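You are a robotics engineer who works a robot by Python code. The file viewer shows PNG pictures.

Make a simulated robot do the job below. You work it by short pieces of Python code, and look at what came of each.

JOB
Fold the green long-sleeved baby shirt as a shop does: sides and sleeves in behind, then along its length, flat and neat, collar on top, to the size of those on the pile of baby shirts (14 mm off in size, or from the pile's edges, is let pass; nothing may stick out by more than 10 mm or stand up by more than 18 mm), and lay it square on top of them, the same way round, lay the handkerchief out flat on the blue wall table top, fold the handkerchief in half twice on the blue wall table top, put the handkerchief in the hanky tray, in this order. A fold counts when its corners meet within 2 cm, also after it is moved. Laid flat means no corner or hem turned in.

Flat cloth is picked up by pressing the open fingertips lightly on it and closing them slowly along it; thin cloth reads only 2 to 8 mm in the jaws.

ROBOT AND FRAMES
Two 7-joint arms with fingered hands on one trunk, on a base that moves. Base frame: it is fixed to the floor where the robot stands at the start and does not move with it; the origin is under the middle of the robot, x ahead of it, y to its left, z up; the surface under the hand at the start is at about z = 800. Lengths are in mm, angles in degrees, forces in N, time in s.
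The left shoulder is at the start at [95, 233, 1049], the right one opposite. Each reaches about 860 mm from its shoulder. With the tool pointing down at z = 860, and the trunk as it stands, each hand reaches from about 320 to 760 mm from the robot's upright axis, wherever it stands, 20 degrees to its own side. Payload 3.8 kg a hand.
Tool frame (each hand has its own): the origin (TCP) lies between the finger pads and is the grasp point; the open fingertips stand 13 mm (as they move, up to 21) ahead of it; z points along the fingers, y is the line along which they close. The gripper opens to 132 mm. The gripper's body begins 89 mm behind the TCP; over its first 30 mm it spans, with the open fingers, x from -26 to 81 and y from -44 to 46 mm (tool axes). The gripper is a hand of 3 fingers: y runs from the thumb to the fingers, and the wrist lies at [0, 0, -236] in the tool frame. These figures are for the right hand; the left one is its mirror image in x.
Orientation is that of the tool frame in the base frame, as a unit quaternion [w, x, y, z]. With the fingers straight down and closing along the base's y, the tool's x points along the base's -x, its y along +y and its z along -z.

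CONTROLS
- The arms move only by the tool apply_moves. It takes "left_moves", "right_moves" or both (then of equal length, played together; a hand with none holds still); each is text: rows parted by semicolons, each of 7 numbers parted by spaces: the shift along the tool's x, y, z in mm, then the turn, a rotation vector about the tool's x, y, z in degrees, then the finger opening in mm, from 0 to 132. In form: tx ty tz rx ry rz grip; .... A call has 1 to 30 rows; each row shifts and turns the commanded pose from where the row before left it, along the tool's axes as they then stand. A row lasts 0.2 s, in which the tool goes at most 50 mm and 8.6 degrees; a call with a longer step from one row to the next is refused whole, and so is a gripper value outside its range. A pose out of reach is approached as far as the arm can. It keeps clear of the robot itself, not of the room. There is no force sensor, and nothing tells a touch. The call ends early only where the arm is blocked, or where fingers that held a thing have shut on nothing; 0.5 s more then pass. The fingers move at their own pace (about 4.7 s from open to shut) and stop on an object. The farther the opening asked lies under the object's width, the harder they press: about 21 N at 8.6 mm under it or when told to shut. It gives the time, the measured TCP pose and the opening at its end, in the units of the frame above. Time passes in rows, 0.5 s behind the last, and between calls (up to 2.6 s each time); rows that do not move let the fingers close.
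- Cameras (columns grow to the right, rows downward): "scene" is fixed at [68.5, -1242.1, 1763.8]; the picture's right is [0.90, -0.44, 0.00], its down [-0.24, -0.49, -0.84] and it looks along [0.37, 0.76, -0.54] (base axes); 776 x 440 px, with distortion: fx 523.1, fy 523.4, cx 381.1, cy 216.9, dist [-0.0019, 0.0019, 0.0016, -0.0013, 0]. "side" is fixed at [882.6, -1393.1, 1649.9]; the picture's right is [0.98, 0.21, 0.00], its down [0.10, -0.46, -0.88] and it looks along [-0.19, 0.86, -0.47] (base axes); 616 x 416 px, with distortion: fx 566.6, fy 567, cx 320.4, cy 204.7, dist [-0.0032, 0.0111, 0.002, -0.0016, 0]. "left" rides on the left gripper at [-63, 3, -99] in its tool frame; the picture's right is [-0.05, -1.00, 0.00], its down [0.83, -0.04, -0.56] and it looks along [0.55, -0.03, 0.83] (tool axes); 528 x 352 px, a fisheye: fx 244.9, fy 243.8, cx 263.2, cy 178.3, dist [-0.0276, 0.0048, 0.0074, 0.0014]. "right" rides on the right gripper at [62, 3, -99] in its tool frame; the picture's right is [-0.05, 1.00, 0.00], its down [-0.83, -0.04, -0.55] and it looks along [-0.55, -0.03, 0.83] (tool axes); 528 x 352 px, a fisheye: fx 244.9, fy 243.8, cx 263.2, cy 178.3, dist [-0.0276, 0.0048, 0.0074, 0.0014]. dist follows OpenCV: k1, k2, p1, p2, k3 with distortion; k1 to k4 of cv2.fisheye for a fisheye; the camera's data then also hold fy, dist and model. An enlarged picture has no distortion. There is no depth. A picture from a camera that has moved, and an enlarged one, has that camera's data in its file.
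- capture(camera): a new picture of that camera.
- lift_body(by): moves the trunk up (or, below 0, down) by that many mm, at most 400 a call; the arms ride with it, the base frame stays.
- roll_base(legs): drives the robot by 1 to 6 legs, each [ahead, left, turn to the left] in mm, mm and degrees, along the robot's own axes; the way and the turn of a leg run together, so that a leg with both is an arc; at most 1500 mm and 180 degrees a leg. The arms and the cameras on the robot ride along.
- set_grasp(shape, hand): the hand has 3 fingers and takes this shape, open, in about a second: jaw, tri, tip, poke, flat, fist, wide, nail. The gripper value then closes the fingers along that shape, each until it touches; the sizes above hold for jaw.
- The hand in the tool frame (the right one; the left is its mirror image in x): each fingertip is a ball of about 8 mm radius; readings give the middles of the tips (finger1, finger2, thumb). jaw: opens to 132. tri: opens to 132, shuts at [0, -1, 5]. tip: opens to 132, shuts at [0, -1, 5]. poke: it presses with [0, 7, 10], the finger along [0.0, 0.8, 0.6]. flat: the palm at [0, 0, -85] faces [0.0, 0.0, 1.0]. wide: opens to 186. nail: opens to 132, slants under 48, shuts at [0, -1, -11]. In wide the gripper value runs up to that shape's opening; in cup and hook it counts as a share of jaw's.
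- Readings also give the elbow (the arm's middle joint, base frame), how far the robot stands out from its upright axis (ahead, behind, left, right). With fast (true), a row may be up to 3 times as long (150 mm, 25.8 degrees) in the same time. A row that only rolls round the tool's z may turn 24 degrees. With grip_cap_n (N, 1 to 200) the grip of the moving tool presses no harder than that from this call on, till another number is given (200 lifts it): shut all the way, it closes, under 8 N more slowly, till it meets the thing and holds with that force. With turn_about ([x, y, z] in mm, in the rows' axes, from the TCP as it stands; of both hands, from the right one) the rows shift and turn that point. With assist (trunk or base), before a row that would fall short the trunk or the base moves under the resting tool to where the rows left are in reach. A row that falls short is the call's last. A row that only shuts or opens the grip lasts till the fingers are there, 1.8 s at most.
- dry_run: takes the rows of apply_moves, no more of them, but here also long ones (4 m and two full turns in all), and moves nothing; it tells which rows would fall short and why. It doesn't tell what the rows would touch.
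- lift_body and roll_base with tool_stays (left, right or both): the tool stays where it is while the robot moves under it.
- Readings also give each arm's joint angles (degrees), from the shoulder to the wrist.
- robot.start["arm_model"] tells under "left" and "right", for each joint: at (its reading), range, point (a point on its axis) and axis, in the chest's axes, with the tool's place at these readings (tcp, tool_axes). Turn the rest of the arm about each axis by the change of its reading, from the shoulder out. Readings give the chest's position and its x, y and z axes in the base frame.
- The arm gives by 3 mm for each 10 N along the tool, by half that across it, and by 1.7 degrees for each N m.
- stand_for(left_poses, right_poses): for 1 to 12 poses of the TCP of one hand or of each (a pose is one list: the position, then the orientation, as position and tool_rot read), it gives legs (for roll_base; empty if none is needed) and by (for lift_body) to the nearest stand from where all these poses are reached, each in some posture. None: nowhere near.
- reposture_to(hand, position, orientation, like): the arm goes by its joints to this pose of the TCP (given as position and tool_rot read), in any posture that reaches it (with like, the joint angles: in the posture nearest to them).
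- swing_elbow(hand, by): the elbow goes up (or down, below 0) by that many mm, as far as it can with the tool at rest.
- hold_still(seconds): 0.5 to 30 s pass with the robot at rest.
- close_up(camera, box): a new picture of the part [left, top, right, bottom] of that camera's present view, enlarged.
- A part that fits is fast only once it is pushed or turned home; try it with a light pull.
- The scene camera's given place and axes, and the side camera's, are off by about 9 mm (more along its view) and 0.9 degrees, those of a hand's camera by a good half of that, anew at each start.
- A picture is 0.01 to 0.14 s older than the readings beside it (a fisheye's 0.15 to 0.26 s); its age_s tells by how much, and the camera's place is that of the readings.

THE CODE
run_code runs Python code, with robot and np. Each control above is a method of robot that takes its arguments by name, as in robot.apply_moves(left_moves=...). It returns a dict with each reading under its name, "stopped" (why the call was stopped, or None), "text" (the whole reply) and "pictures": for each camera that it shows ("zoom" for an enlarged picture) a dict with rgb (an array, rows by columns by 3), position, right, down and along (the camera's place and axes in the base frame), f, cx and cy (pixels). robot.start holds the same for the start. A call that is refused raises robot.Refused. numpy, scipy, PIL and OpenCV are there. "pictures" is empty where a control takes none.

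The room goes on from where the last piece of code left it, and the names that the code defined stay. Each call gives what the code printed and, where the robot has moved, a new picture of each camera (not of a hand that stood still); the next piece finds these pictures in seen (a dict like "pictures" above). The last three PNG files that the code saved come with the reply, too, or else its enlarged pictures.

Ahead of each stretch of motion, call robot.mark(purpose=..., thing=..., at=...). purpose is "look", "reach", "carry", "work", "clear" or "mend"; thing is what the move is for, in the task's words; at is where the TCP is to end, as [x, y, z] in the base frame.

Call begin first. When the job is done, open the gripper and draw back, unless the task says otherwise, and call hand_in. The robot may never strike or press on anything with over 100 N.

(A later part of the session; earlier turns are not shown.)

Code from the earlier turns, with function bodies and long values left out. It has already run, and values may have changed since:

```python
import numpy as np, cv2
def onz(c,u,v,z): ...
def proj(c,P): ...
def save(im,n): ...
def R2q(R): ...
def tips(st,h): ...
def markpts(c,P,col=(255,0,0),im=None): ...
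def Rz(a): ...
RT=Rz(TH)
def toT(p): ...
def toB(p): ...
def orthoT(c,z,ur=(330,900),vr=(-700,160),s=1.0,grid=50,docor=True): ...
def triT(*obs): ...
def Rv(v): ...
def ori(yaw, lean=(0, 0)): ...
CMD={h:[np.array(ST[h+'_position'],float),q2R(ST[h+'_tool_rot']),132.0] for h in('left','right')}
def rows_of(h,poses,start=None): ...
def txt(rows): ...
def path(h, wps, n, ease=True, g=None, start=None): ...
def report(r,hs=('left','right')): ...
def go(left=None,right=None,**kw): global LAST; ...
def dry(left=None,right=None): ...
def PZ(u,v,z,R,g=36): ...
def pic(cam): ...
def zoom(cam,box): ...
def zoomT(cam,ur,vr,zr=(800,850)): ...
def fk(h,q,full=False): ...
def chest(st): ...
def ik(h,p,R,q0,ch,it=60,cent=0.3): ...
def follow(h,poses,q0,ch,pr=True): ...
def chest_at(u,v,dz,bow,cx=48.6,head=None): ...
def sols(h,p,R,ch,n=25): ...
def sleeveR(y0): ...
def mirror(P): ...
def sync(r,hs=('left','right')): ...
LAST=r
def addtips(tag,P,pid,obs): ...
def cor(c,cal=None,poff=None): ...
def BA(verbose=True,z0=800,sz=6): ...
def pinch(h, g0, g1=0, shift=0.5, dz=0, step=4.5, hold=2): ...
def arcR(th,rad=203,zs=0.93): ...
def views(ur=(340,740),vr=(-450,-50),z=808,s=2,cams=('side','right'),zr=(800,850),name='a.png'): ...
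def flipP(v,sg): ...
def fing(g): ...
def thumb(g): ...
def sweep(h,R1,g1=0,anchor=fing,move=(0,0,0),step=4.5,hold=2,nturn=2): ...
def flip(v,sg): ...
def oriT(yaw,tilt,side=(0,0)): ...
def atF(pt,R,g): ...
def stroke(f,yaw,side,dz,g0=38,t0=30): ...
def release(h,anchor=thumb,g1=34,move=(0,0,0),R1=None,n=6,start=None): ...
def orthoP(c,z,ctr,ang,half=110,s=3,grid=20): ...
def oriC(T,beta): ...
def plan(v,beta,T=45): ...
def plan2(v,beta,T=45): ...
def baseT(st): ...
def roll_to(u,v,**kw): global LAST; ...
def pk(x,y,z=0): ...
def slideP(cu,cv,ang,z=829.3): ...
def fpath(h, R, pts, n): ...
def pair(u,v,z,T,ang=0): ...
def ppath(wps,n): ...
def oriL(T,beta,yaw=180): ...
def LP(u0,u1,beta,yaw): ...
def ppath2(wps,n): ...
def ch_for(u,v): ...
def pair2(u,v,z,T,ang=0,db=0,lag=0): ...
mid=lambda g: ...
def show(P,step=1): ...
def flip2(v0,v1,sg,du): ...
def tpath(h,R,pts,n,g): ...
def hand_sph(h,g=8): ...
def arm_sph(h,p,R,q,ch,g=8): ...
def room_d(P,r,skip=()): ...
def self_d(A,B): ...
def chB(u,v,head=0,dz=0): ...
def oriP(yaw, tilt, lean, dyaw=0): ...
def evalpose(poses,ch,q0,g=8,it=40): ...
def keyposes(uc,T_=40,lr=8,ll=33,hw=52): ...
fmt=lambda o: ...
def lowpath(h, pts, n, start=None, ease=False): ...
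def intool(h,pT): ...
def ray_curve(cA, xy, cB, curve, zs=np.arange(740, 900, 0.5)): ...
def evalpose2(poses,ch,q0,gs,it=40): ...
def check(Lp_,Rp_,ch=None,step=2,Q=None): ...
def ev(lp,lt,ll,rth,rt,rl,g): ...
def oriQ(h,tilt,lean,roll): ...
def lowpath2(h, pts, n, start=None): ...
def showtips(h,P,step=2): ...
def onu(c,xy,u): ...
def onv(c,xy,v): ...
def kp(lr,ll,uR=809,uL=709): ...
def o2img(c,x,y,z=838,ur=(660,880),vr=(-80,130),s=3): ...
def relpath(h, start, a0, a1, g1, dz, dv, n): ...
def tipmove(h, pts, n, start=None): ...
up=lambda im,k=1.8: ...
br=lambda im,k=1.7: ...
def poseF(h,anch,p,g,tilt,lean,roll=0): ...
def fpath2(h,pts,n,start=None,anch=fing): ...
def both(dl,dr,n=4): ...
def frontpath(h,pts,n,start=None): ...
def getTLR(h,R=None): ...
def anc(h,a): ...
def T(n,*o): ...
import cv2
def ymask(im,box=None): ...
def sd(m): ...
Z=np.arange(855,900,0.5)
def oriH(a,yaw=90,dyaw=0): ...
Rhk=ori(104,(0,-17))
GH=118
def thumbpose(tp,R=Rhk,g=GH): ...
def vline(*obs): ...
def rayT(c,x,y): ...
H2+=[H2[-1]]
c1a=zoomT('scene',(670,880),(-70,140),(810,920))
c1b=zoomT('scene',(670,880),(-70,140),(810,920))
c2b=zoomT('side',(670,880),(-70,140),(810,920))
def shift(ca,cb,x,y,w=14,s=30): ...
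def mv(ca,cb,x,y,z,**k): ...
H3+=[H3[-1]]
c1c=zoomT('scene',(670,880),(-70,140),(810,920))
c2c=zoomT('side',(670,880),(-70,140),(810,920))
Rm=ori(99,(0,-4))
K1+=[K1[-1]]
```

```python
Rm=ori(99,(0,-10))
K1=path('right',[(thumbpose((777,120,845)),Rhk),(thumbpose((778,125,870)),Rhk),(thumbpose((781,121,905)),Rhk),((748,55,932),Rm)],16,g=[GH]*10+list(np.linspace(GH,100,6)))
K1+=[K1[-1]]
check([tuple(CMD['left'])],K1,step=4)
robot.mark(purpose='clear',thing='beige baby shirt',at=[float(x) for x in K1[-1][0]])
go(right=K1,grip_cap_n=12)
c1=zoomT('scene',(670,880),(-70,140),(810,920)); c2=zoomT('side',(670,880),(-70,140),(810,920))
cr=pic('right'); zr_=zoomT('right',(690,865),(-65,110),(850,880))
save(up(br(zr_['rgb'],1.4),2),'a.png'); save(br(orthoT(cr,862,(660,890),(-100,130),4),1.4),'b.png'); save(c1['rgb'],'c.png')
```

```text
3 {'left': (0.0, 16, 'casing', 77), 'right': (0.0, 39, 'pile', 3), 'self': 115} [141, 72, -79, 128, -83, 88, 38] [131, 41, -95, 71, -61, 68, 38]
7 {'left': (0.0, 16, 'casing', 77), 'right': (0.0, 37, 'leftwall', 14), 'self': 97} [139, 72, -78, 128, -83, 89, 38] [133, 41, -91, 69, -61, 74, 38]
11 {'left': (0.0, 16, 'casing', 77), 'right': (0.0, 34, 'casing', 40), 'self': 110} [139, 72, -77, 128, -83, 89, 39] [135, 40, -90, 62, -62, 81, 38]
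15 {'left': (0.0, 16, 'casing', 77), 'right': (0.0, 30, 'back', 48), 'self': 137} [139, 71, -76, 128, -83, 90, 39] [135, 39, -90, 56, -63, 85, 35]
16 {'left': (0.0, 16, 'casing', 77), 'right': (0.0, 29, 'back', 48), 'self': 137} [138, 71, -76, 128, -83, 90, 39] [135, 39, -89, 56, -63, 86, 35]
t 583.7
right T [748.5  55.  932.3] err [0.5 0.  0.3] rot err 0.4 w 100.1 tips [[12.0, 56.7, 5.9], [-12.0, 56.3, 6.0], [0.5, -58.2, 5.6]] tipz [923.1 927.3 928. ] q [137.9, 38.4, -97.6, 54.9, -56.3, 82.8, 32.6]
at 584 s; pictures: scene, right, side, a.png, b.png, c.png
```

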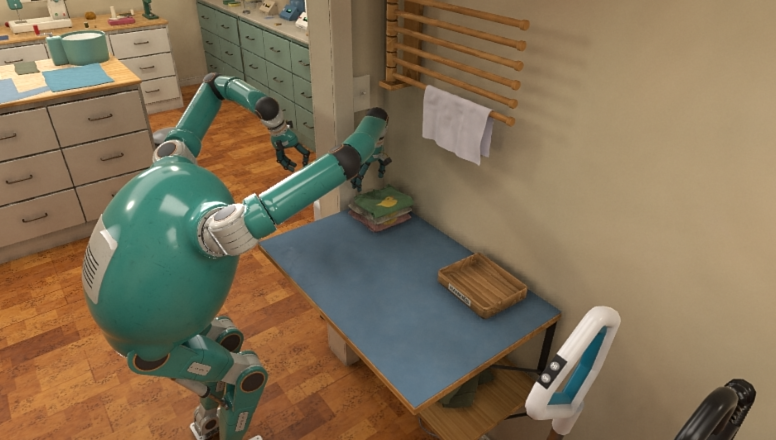

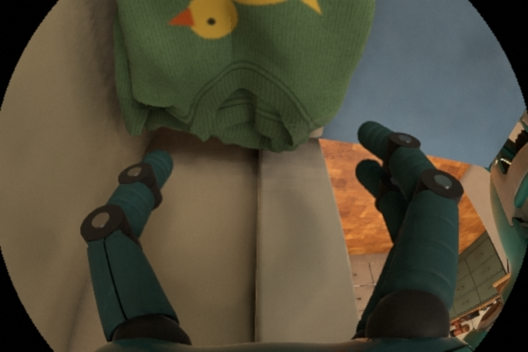

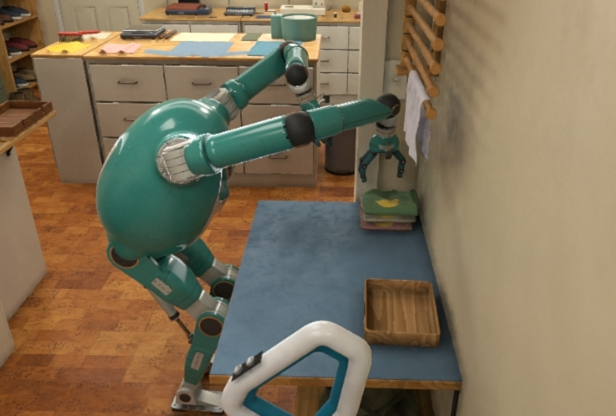

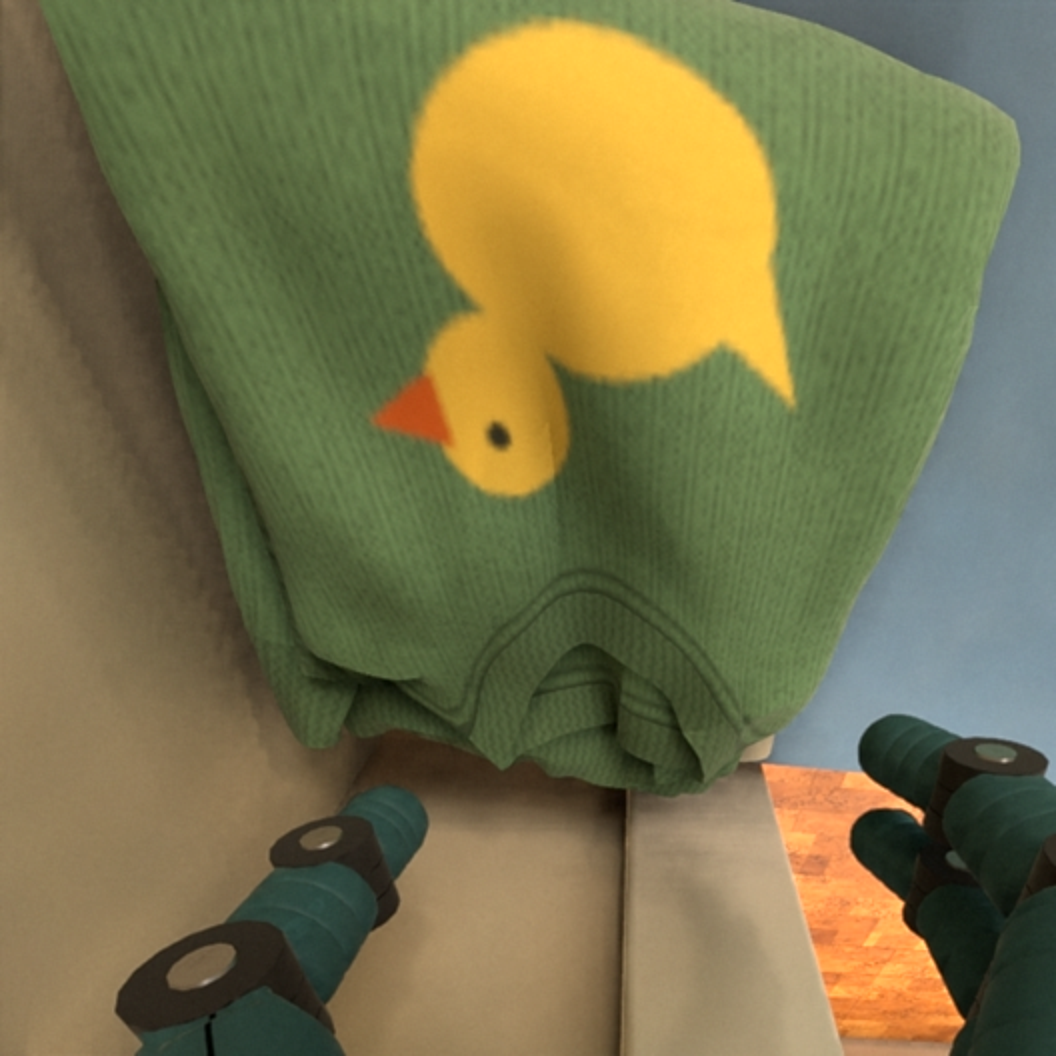

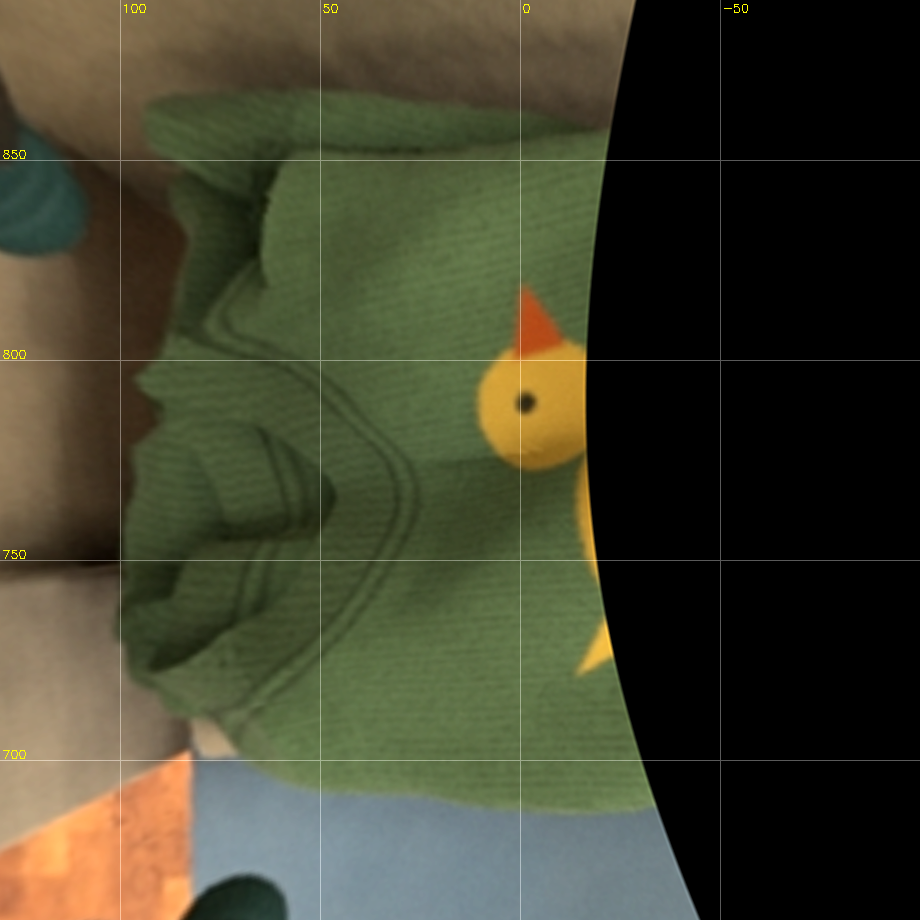

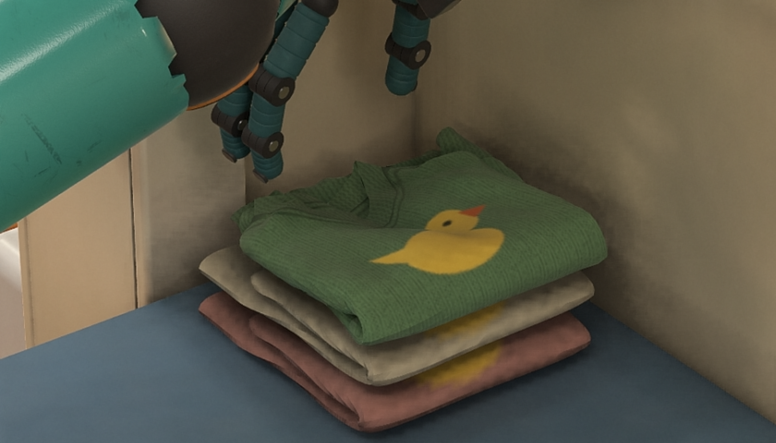

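```python
z6=zoomT('side',(820,880),(-70,110),(815,880)); save(up(br(z6['rgb'],1.8),2),'a.png')
z7=zoomT('side',(670,720),(-70,110),(815,880)); save(up(br(z7['rgb'],1.8),2),'b.png')
mr=ymask(zr_['rgb'],(300,100)); m1=ymask(c1['rgb'],(450,255)); m2=ymask(c2['rgb'],(280,245))
s1,s2=sd(m1),sd(m2)
cnt=max(cv2.findContours(mr,cv2.RETR_EXTERNAL,cv2.CHAIN_APPROX_NONE)[0],key=len)[:,0]
C1,C2,CL=cor(c1),cor(c2),cor(zr_)
for x,y in cnt[::30]:
    P=np.array([onz(CL,x,y,z) for z in Z]); a=np.round(proj(C1,P)).astype(int); b=np.round(proj(C2,P)).astype(int)
    e=np.abs(s1[a[:,1],a[:,0]])+np.abs(s2[b[:,1],b[:,0]]); k=e.argmin(); print((int(x),int(y)),np.round(toT(P[k])),round(float(e[k]),1))
```

```text
(275, 10) [773. -51. 896.] 1.9
(245, 18) [784. -52. 878.] 2.9
(218, 40) [792. -47. 880.] 1.9
(206, 70) [797. -41. 880.] 1.9
(207, 100) [798. -35. 878.] 1.9
(220, 130) [795. -28. 878.] 1.9
(233, 157) [791. -21. 876.] 1.9
(212, 182) [800. -13. 876.] 1.9
(188, 207) [812.  -4. 876.] 2.9
(213, 219) [802.  -1. 874.] 1.9
(239, 243) [795.  10. 862.] 1.9
(269, 243) [779.   7. 865.] 2.9
(282, 215) [772.  -5. 873.] 1.9
(274, 185) [775. -15. 876.] 6.6
(293, 186) [769. -14. 855.] 5.2
(323, 189) [756. -16. 882.] 1.9
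(353, 177) [744. -21. 880.] 2.7
(382, 189) [731. -19. 874.] 1.9
(394, 184) [728. -21. 878.] 2.3
(389, 154) [732. -29. 879.] 1.9
(386, 124) [736. -36. 881.] 2.3
(386, 94) [738. -42. 881.] 2.3
(374, 64) [743. -48. 879.] 1.9
(348, 38) [752. -52. 876.] 2.9
(319, 20) [761. -54. 876.] 1.9
(289, 11) [771. -55. 877.] 1.9
at 584 s; pictures: a.png, b.png
```

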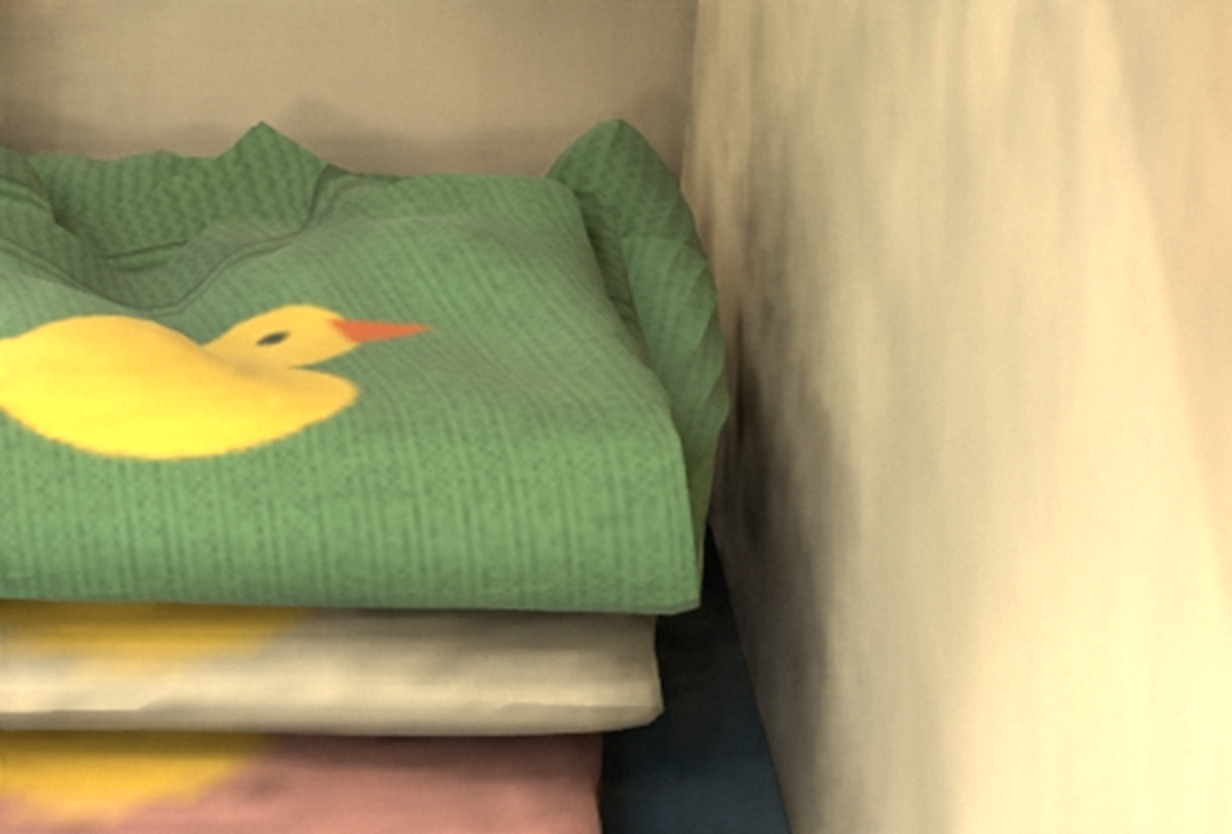

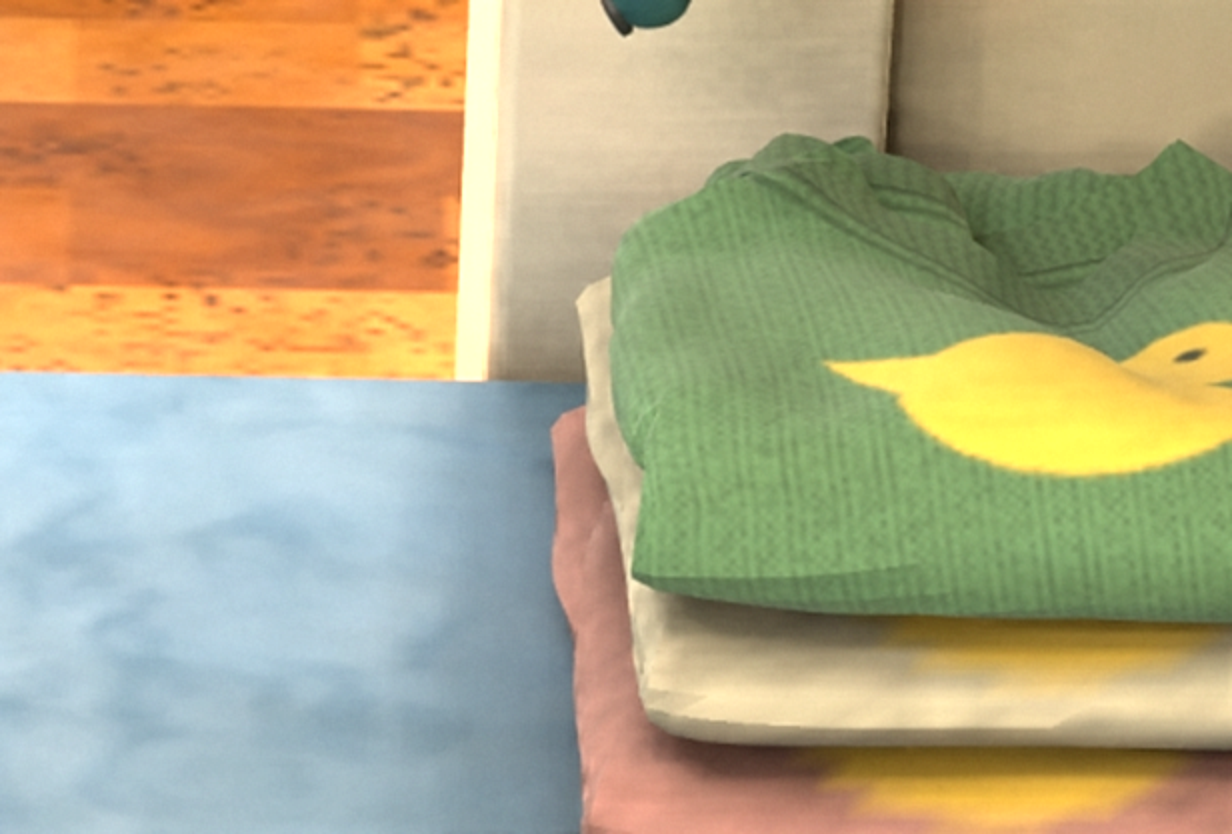

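```python
def atv(c,x,y,v):
    o,d=rayT(c,x,y); return np.round(o+d*(v-o[1])/d[1],1)
def atz(c,x,y,z): return np.round(toT(onz(cor(c),x,y,z)),1)
print('beige far',atv(z6,331,355,-55),'pink far',atv(z6,300,385,-62),'green fold far',atv(z6,350,300,-60))
print('green far max',[atz(z6,364,200,z) for z in(846,852,858)],[atz(z6,358,140,z) for z in(852,858,864)],[atz(z6,340,95,z) for z in(858,864)])
print('beige near',atv(z7,320,345,-52),atv(z7,288,150,97),'green near',atv(z7,316,287,-60),atz(z7,305,140,868),atz(z7,308,200,868),'pink',atv(z7,277,215,88),atv(z7,292,400,-60))
for x,y in((80,140),(115,300),(140,355)): print('R far',[atz(zr_,x,y,z)[:2] for z in(852,858,864)])
for x,y in((509,75),(487,170),(440,280),(410,345)): print('R near',[atz(zr_,x,y,z)[:2] for z in(862,868,874)])
```

```text
beige far [850.2 -55.  832. ] pink far [839.9 -62.  824.4] green fold far [853.7 -60.  855.4]
green far max [array([870. ,  28.7, 846. ]), array([868. ,  17.2, 852. ]), array([866.1,   5.6, 858. ])] [array([871.5,  62.1, 852. ]), array([869.5,  50.2, 858. ]), array([867.5,  38.3, 864. ])] [array([867.5,  84.8, 858. ]), array([865.5,  72.7, 864. ])]
beige near [696.5 -52.  833.3] [690.8  97.  829.5] green near [693.7 -60.  859.3] [692.8  28.9 868. ] [692.3 -15.3 868. ] pink [687.5  88.  808. ] [687.7 -60.  816.8]
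R far [array([862.7, -19.1]), array([859. , -19.3]), array([855.3, -19.4])]
R far [array([875.6,  49.8]), array([871.5,  47.2]), array([867.3,  44.6])]
R far [array([873.6,  87.2]), array([869.5,  83.3]), array([865.4,  79.4])]
R near [array([691.8, -53.6]), array([694.3, -52.5]), array([696.7, -51.3])]
R near [array([686.1, -29. ]), array([688.8, -28.8]), array([691.4, -28.6])]
R near [array([687.8,  14.6]), array([690.4,  13.2]), array([693. ,  11.7])]
R near [array([690.7,  53.3]), array([693.2,  50.4]), array([695.7,  47.5])]
at 584 s; pictures: none, as the robot has not moved
```

```python
def two(th,fi,tilt=0):
    # hand pose from the thumb tip and the middle of the two finger tips (table axes); tilt: wrist toward +v
    th=np.array(th,float); fi=np.array(fi,float); d=fi-th; L=np.linalg.norm(d); y=d/L; g=L-17.3
    z=np.array([0,-np.sin(np.radians(tilt)),-np.cos(np.radians(tilt))]); z-=y*(y@z); z/=np.linalg.norm(z); x=np.cross(y,z)
    R=RT@np.c_[x,y,z]; return toB(th)-R@thumb(g),R,float(g)
a=two((773,90,884),(678,50,893),-6); print(toT(a[0]),a[2])
M1=path('right',[(toT(a[0]),a[1])],9,g=list(np.linspace(100,a[2],6))+[a[2]]*3); M1+=[M1[-1]]
b=two((773,90,856.5),(679,50,866),-6); c=two((757,90,856.5),(680,50,866),-6)
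showtips('right',M1+[b,c],3); check([tuple(CMD['left'])],M1+[b,c],step=3)
```

```text
[725.7  69.6 892.7] 86.16980235798269
[691.  35. 922.] [687.  59. 926.] [805.  66. 927.] 100
[689.  36. 910.] [683.  59. 913.] [791.  76. 910.] 92
[685.  38. 896.] [676.  61. 898.] [777.  86. 891.] 86
[682.  39. 891.] [673.  61. 893.] [773.  90. 884.] 86
[685.  39. 864.] [674.  61. 866.] [757.  90. 856.] 70
2 {'left': (0.0, 16, 'casing', 77), 'right': (0.0, 30, 'switch', 50), 'self': 137} [141, 72, -79, 128, -83, 88, 38] [136, 37, -96, 54, -59, 85, 30]
5 {'left': (0.0, 16, 'casing', 77), 'right': (0.0, 26, 'switch', 34), 'self': 137} [139, 72, -78, 128, -83, 89, 38] [135, 33, -95, 51, -60, 89, 25]
8 {'left': (0.0, 16, 'casing', 77), 'right': (0.0, 24, 'switch', 26), 'self': 136} [139, 72, -77, 128, -83, 89, 39] [134, 31, -95, 50, -60, 91, 22]
11 {'left': (0.0, 16, 'casing', 77), 'right': (0.0, 25, 'pile', 0), 'self': 135} [139, 72, -76, 128, -83, 90, 39] [132, 30, -95, 51, -62, 90, 18]
at 584 s; pictures: none, as the robot has not moved
```

```python
robot.mark(purpose='reach',thing='hem of the green baby shirt',at=[float(x) for x in b[0]])
go(right=M1,grip_cap_n=12)
print(toT(tips(LAST,'right')))
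cr=pic('right'); z8=zoom('right',[60,20,440,300])
im=br(z8['rgb'],1.4).copy()
for P,col in(((773,90,852),(255,0,0)),((757,90,852),(255,255,0)),((684,39,866),(0,0,255)),((675,61,866),(0,0,255))):
    x,y=proj(cor(z8),toB([P]))[0]; cv2.circle(im,(int(x),int(y)),3,col,-1)
save(up(im,2),'a.png'); save(br(orthoT(cr,853,(660,890),(-30,130),5),1.4),'b.png')
```

```text
t 585.8
right T [726.3  69.7 893. ] err [0.7 0.  0.3] rot err 0.3 w 85.4 tips [[12.2, 51.2, 4.5], [-12.5, 51.5, 5.3], [0.2, -52.3, 4.2]] tipz [891.8 893.5 884.2] q [135.2, 30.8, -98.0, 49.2, -57.5, 89.5, 20.4]
[[683.5  38.8 891.8]
 [673.7  61.4 893.5]
 [773.9  90.1 884.2]]
at 586 s; pictures: scene, right, side, a.png, b.png
```

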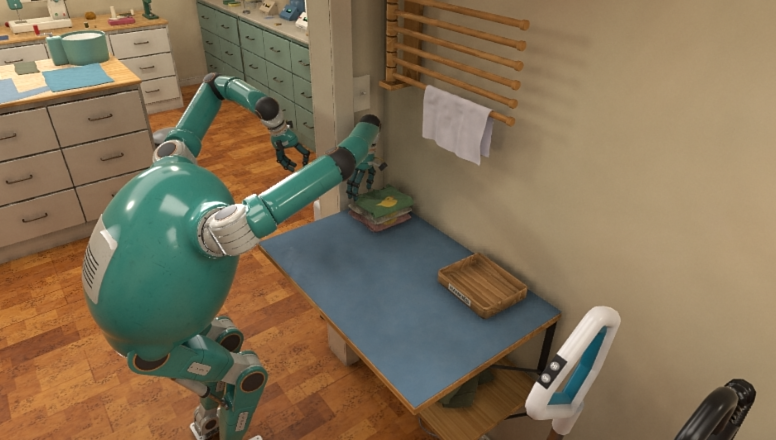

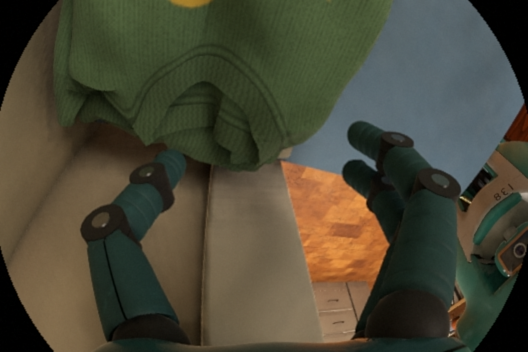

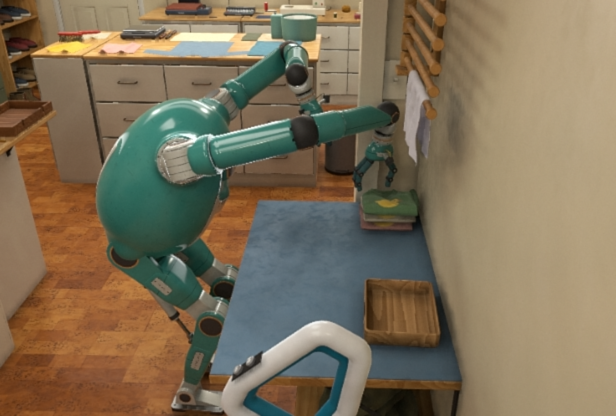

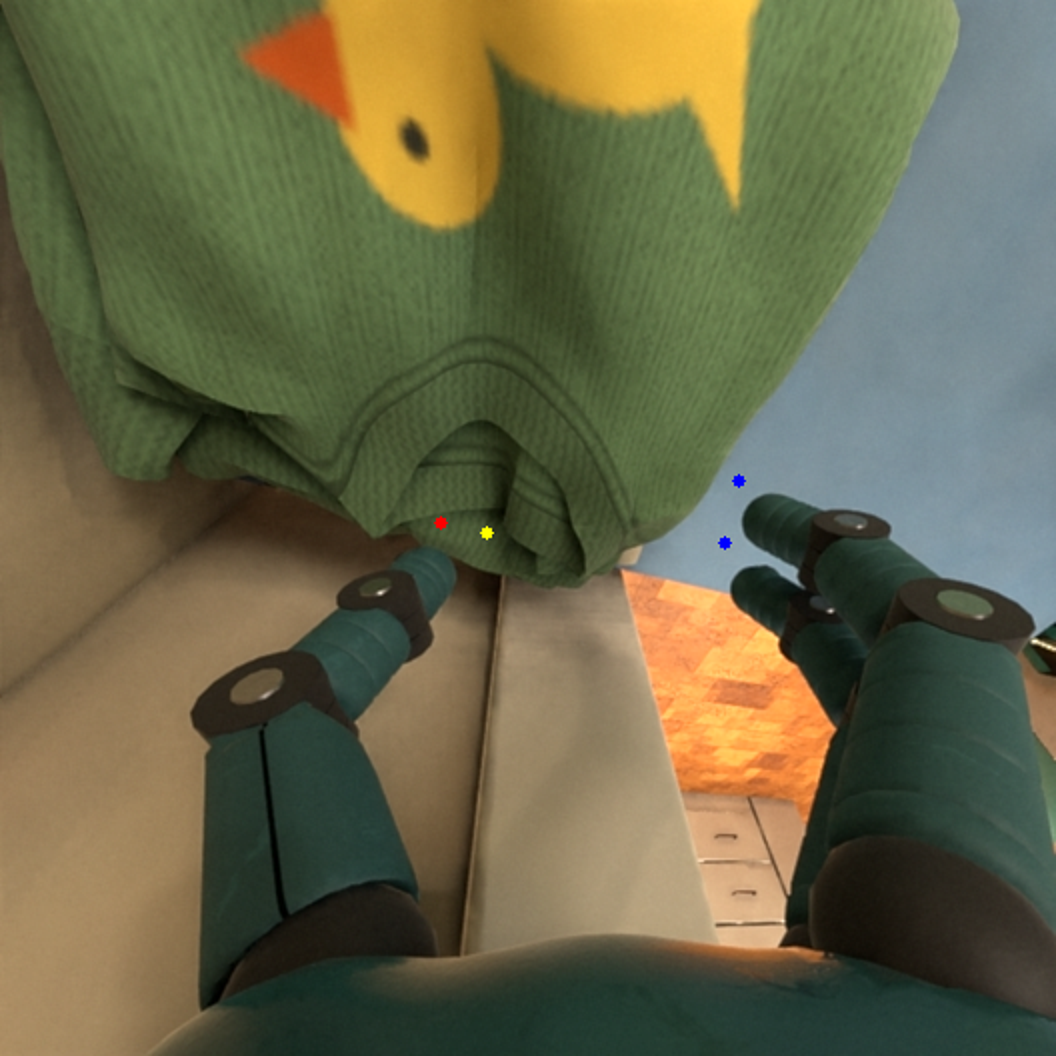

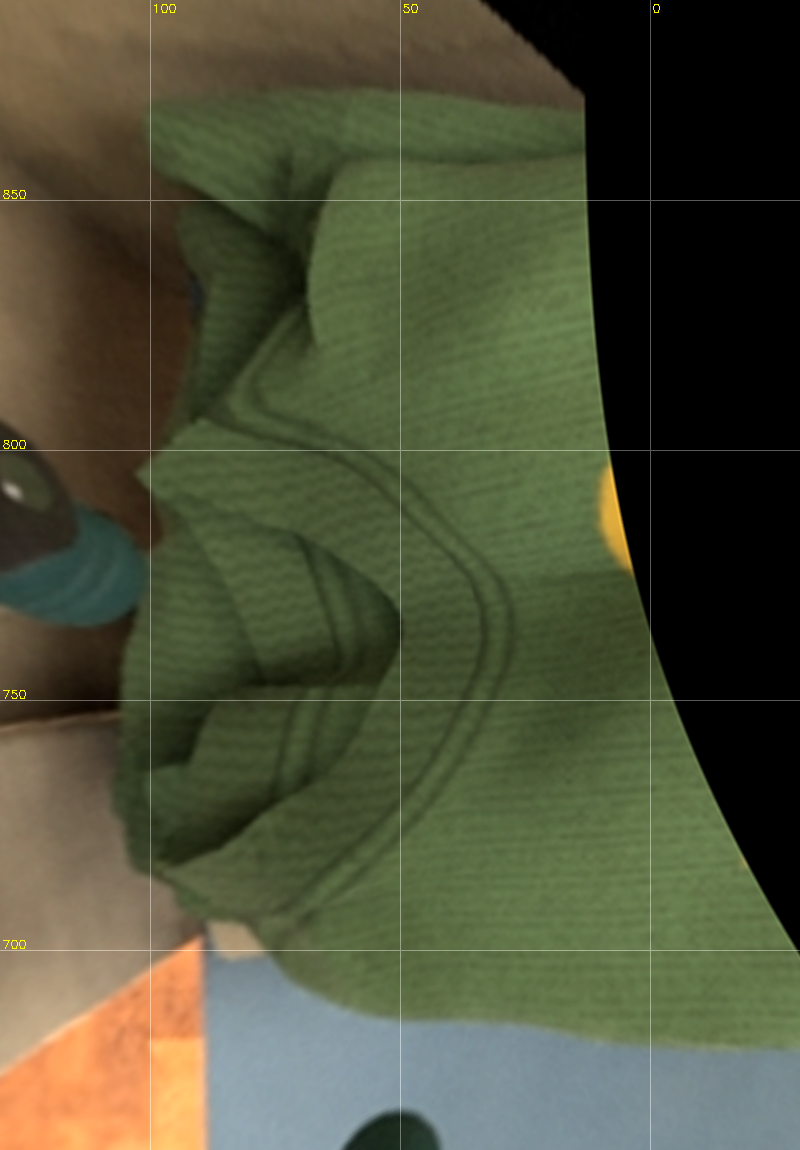

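```python
def twopath(k0,k1,n,tilt=-6):
    return [two(np.array(k0[0])*(1-t)+np.array(k1[0])*t,np.array(k0[1])*(1-t)+np.array(k1[1])*t,tilt) for t in np.arange(1,n+1)/n]
k0=((773,90,884),(678,50,893)); k1=((771,93,866),(675.5,52,876)); k2=((770.5,93,856.5),(676,52,866)); k3=((754.5,93,856.5),(678,52,866))
N1=twopath(k0,k1,3)+twopath(k1,k2,3); N1+=[N1[-1]]
N2=twopath(k2,k3,6); N2+=[N2[-1]]
print([round(x[2],1) for x in N1+N2])
robot.mark(purpose='work',thing='green baby shirt: slide its lower half square with the pile',at=[float(x) for x in N2[-1][0]])
go(right=N1,grip_cap_n=12); print(toT(tips(LAST,'right')))
go(right=N2,grip_cap_n=12); print(toT(tips(LAST,'right')))
z6b=zoomT('side',(820,880),(-70,110),(815,880)); c1d=zoomT('scene',(670,880),(-70,140),(810,920)); c2d=zoomT('side',(670,880),(-70,140),(810,920))
save(np.hstack([br(z6['rgb'],1.8),br(z6b['rgb'],1.8)]),'a.png'); save(c1d['rgb'],'b.png'); save(c2d['rgb'],'c.png')
```

```text
[86.5, 86.8, 87.1, 86.8, 86.5, 86.1, 86.1, 83.4, 80.7, 78.0, 75.3, 72.7, 70.0, 70.0]
t 587.5
right T [724.9  72.7 869.9] err [1.4 0.5 4.5] rot err 0.8 w 86.4 tips [[12.2, 51.2, 4.5], [-11.7, 50.7, 6.1], [0.2, -52.3, 4.2]] tipz [868.3 868.9 861.6] q [133.5, 30.9, -98.3, 51.5, -58.7, 86.4, 21.2]
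[[682.3  41.5 868.3]
 [673.3  63.6 868.9]
 [772.3  93.5 861.6]]
t 589.4
right T [719.4  72.2 869.1] err [ 2.9 -0.   3.7] rot err 0.8 w 48.7 tips [[11.9, 29.5, 5.4], [-11.0, 31.4, 5.4], [-0.3, -33.5, 4.2]] tipz [865.5 867.8 861.7] q [133.4, 30.3, -98.0, 51.3, -59.0, 88.1, 17.3]
[[698.1  48.2 865.5]
 [686.   67.6 867.8]
 [748.2  88.2 861.7]]
at 589 s; pictures: scene, right, side, a.png, b.png, c.png
```

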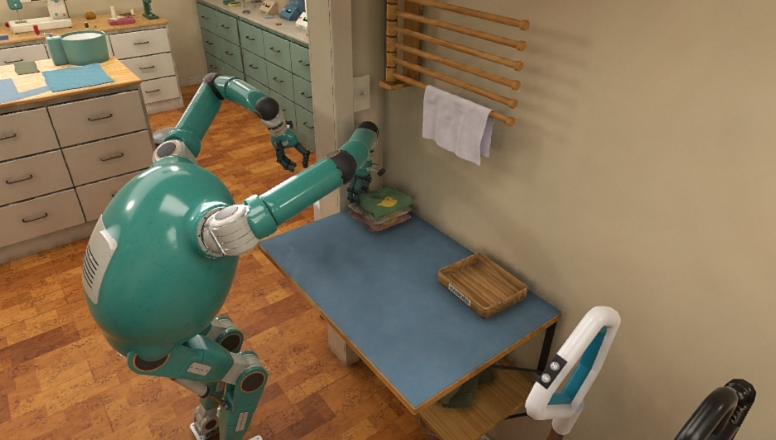

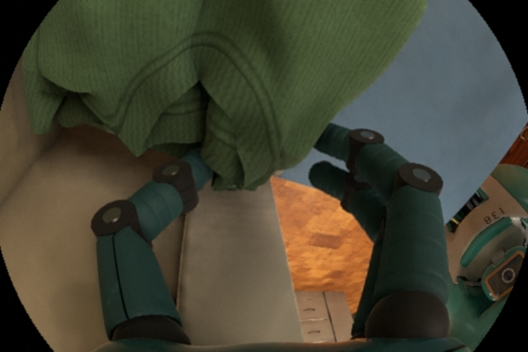

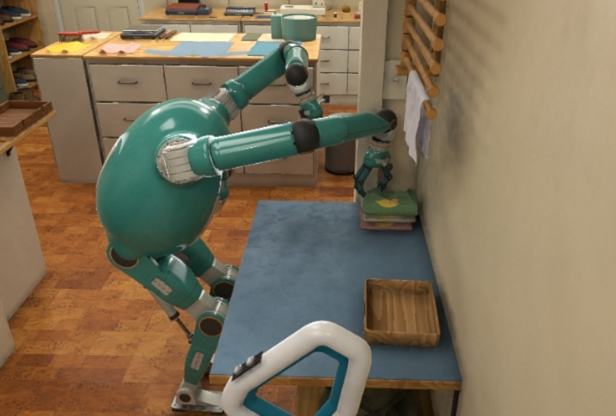

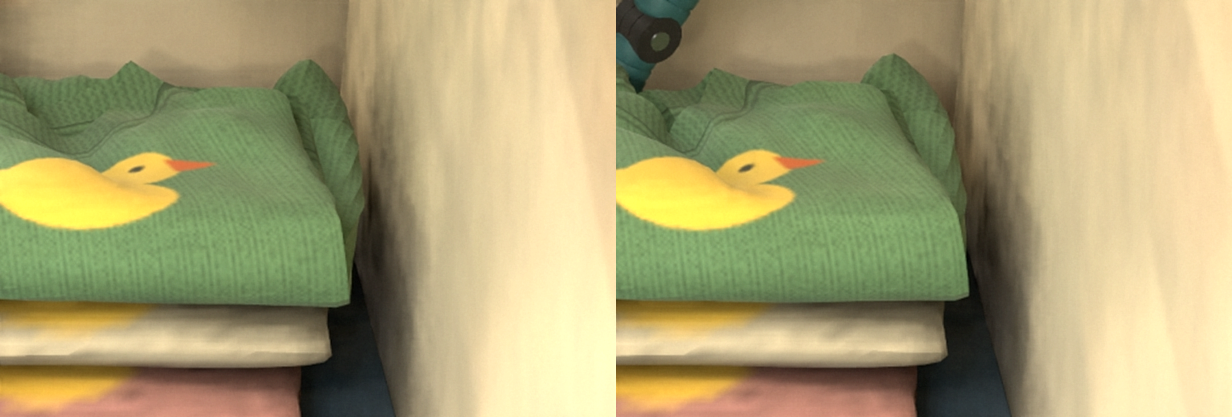

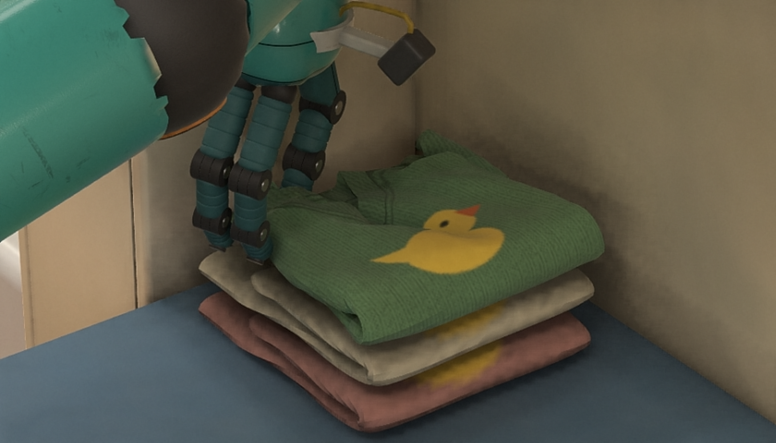

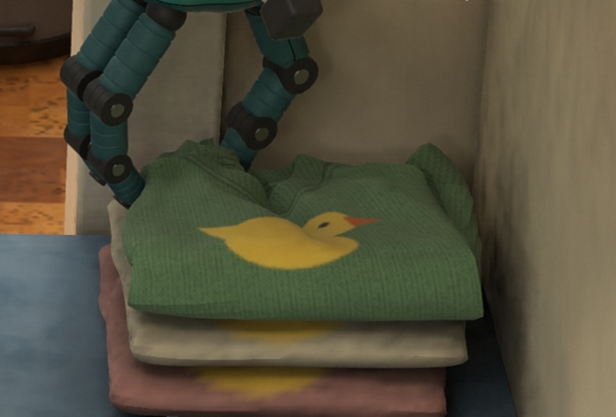

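```python
p0,R0,g0=CMD['right']; pT=toT(p0)
O1=[(toB(pT+np.array([-dx*0.89,-dx*0.45,dz])),R0,80.) for dx,dz in((0,4),(2,8),(4,12),(6,17),(8,24),(9,32),(9,40))]
O2=path('right',[((712,50,930),ori(108,(0,-8)))],4,start=O1[-1],g=84); O2+=[O2[-1]]
robot.mark(purpose='clear',thing='green baby shirt',at=[float(x) for x in O2[-1][0]])
go(right=O1+O2,grip_cap_n=12)
c1=zoomT('scene',(670,880),(-70,140),(810,920)); c2=zoomT('side',(670,880),(-70,140),(810,920)); z6b=zoomT('side',(820,880),(-70,110),(815,880))
cr=pic('right'); zr_=zoomT('right',(690,865),(-55,110),(850,880))
save(up(br(zr_['rgb'],1.4),2),'a.png'); save(c1['rgb'],'b.png'); save(c2['rgb'],'c.png')
```

```text
t 592.1
right T [712.3  50.2 930.6] err [0.3 0.2 0.6] rot err 0.3 w 82.8 tips [[11.9, 50.3, 4.9], [-11.8, 50.3, 4.5], [-0.3, -51.3, 4.3]] tipz [922.  925.6 928.6] q [140.3, 44.0, -98.6, 69.5, -57.9, 79.8, 31.7]
at 592 s; pictures: scene, right, side, a.png, b.png, c.png
```

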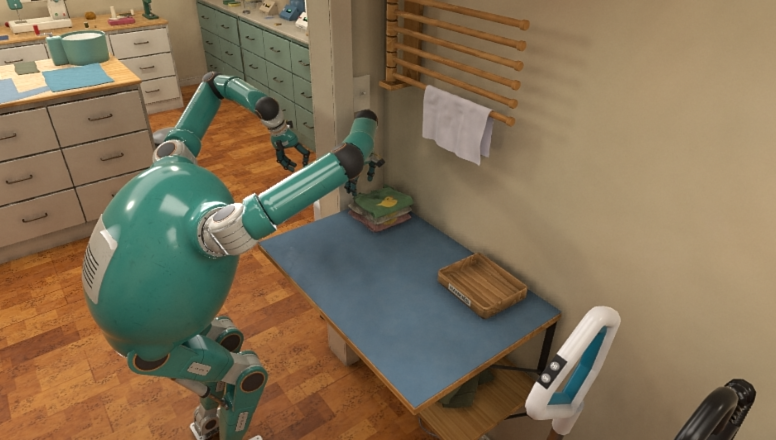

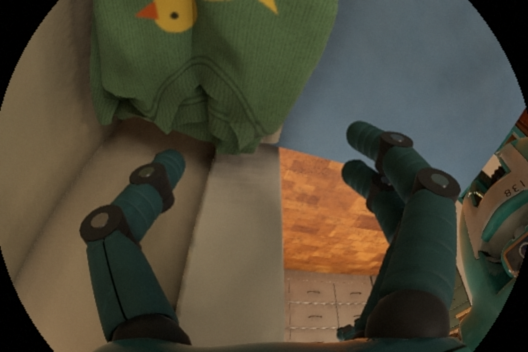

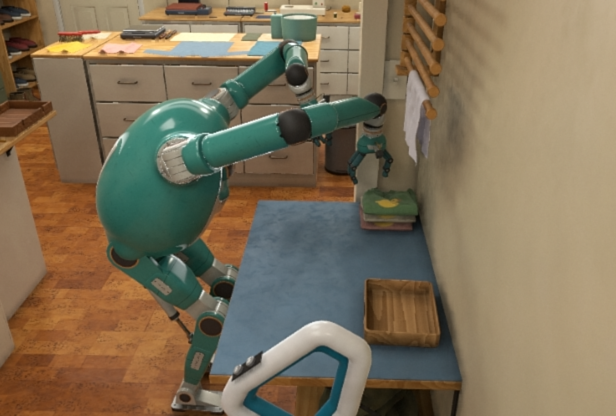

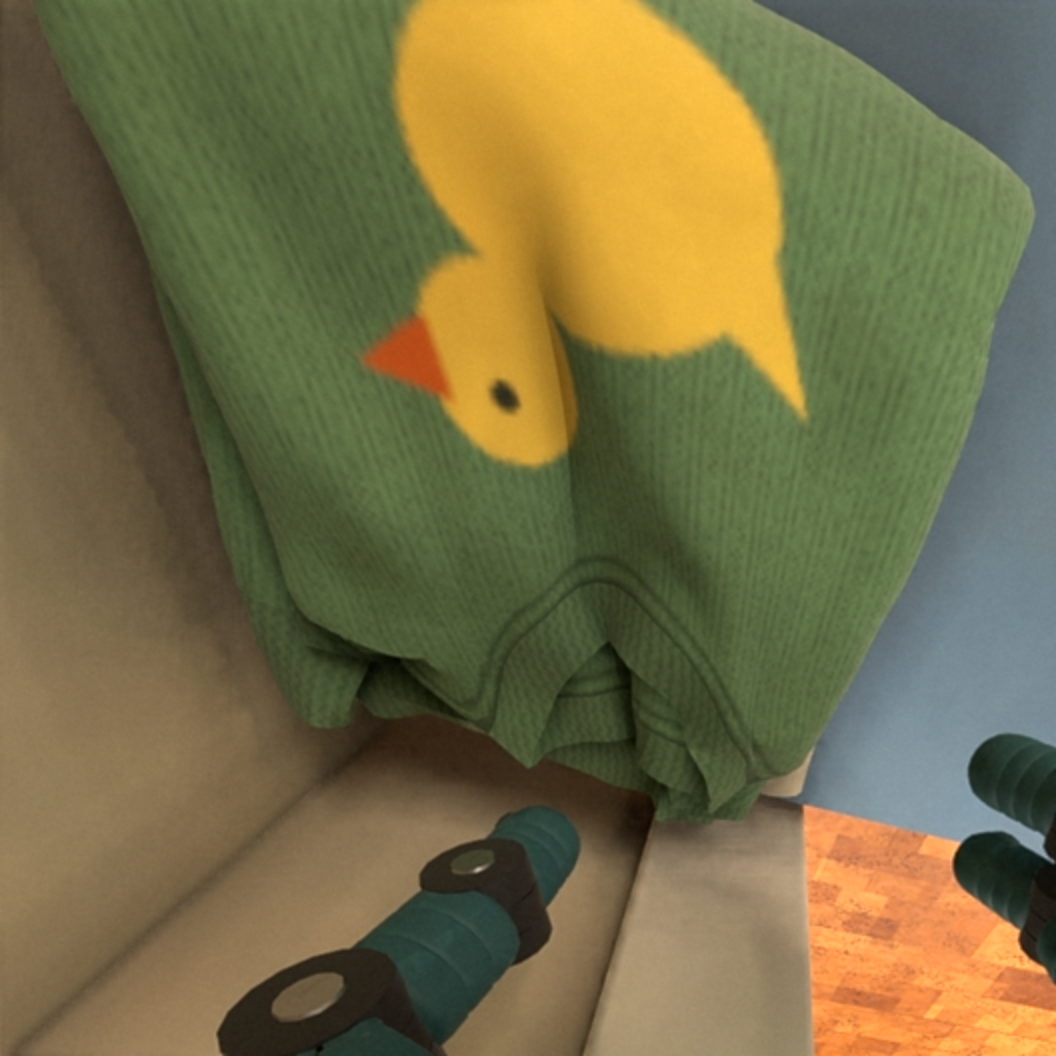

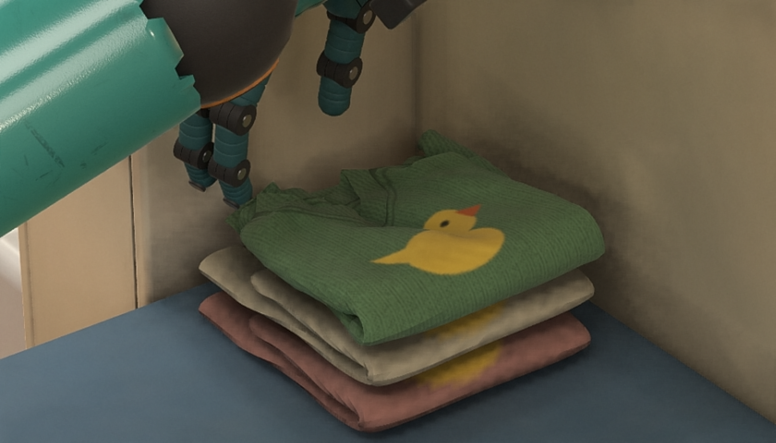

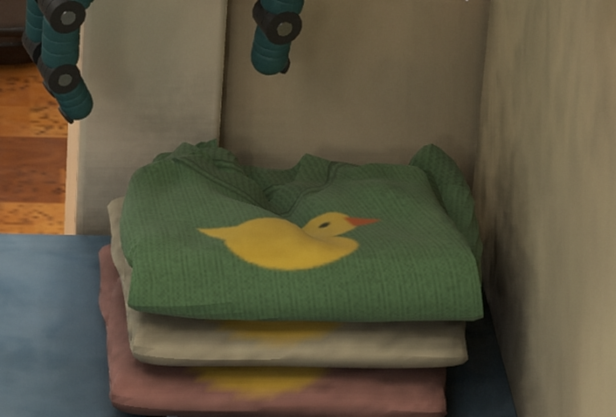

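```python
print('far fold',atv(z6b,353,295,-58),'beige',atv(z6b,331,355,-55))
z6c=z6b
save(up(br(z6b['rgb'],1.8),2),'a.png')
z9=zoomT('scene',(690,780),(50,110),(850,890)); z10=zoomT('side',(690,780),(50,110),(850,890))
save(br(z9['rgb'],2.0),'b.png'); save(br(z10['rgb'],2.0),'c.png')
for x,y in((70,115),(120,295),(150,355)): print('R far',[atz(zr_,x,y,z)[:2] for z in(852,858,864)])
for x,y in((516,102),(493,180),(450,295),(405,380)): print('R near',[atz(zr_,x,y,z)[:2] for z in(862,868,874)])
T('farhem',(zr_,162,363),(c1,428,130),(c2,431,144))
T('far collar',(zr_,265,384),(c1,340,171),(c2,305,153))
```

```text
far fold [854.8 -58.  856.2] beige [850.2 -55.  832. ]
R far [array([865.5,  -8.1]), array([860.7,  -8.7]), array([856. ,  -9.2])]
R far [array([869.9,  64.5]), array([865. ,  61.4]), array([860.1,  58.4])]
R far [array([863.4, 101.2]), array([858.8,  96.8]), array([854.1,  92.5])]
R near [array([693.1, -55.8]), array([694.4, -54.6]), array([695.8, -53.4])]
R near [array([690.4, -34.6]), array([691.8, -34.2]), array([693.3, -33.7])]
R near [array([689.2,  11.3]), array([690.7,  10. ]), array([692.2,   8.7])]
R near [array([696.1,  66.3]), array([697.4,  63. ]), array([698.6,  59.6])]
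farhem [846.2  92.8 868.4] [1.3 1.3 0.7]
far collar [785.8  94.9 861.3] [0.9 1.3 0.5]
at 592 s; pictures: a.png, b.png, c.png
```

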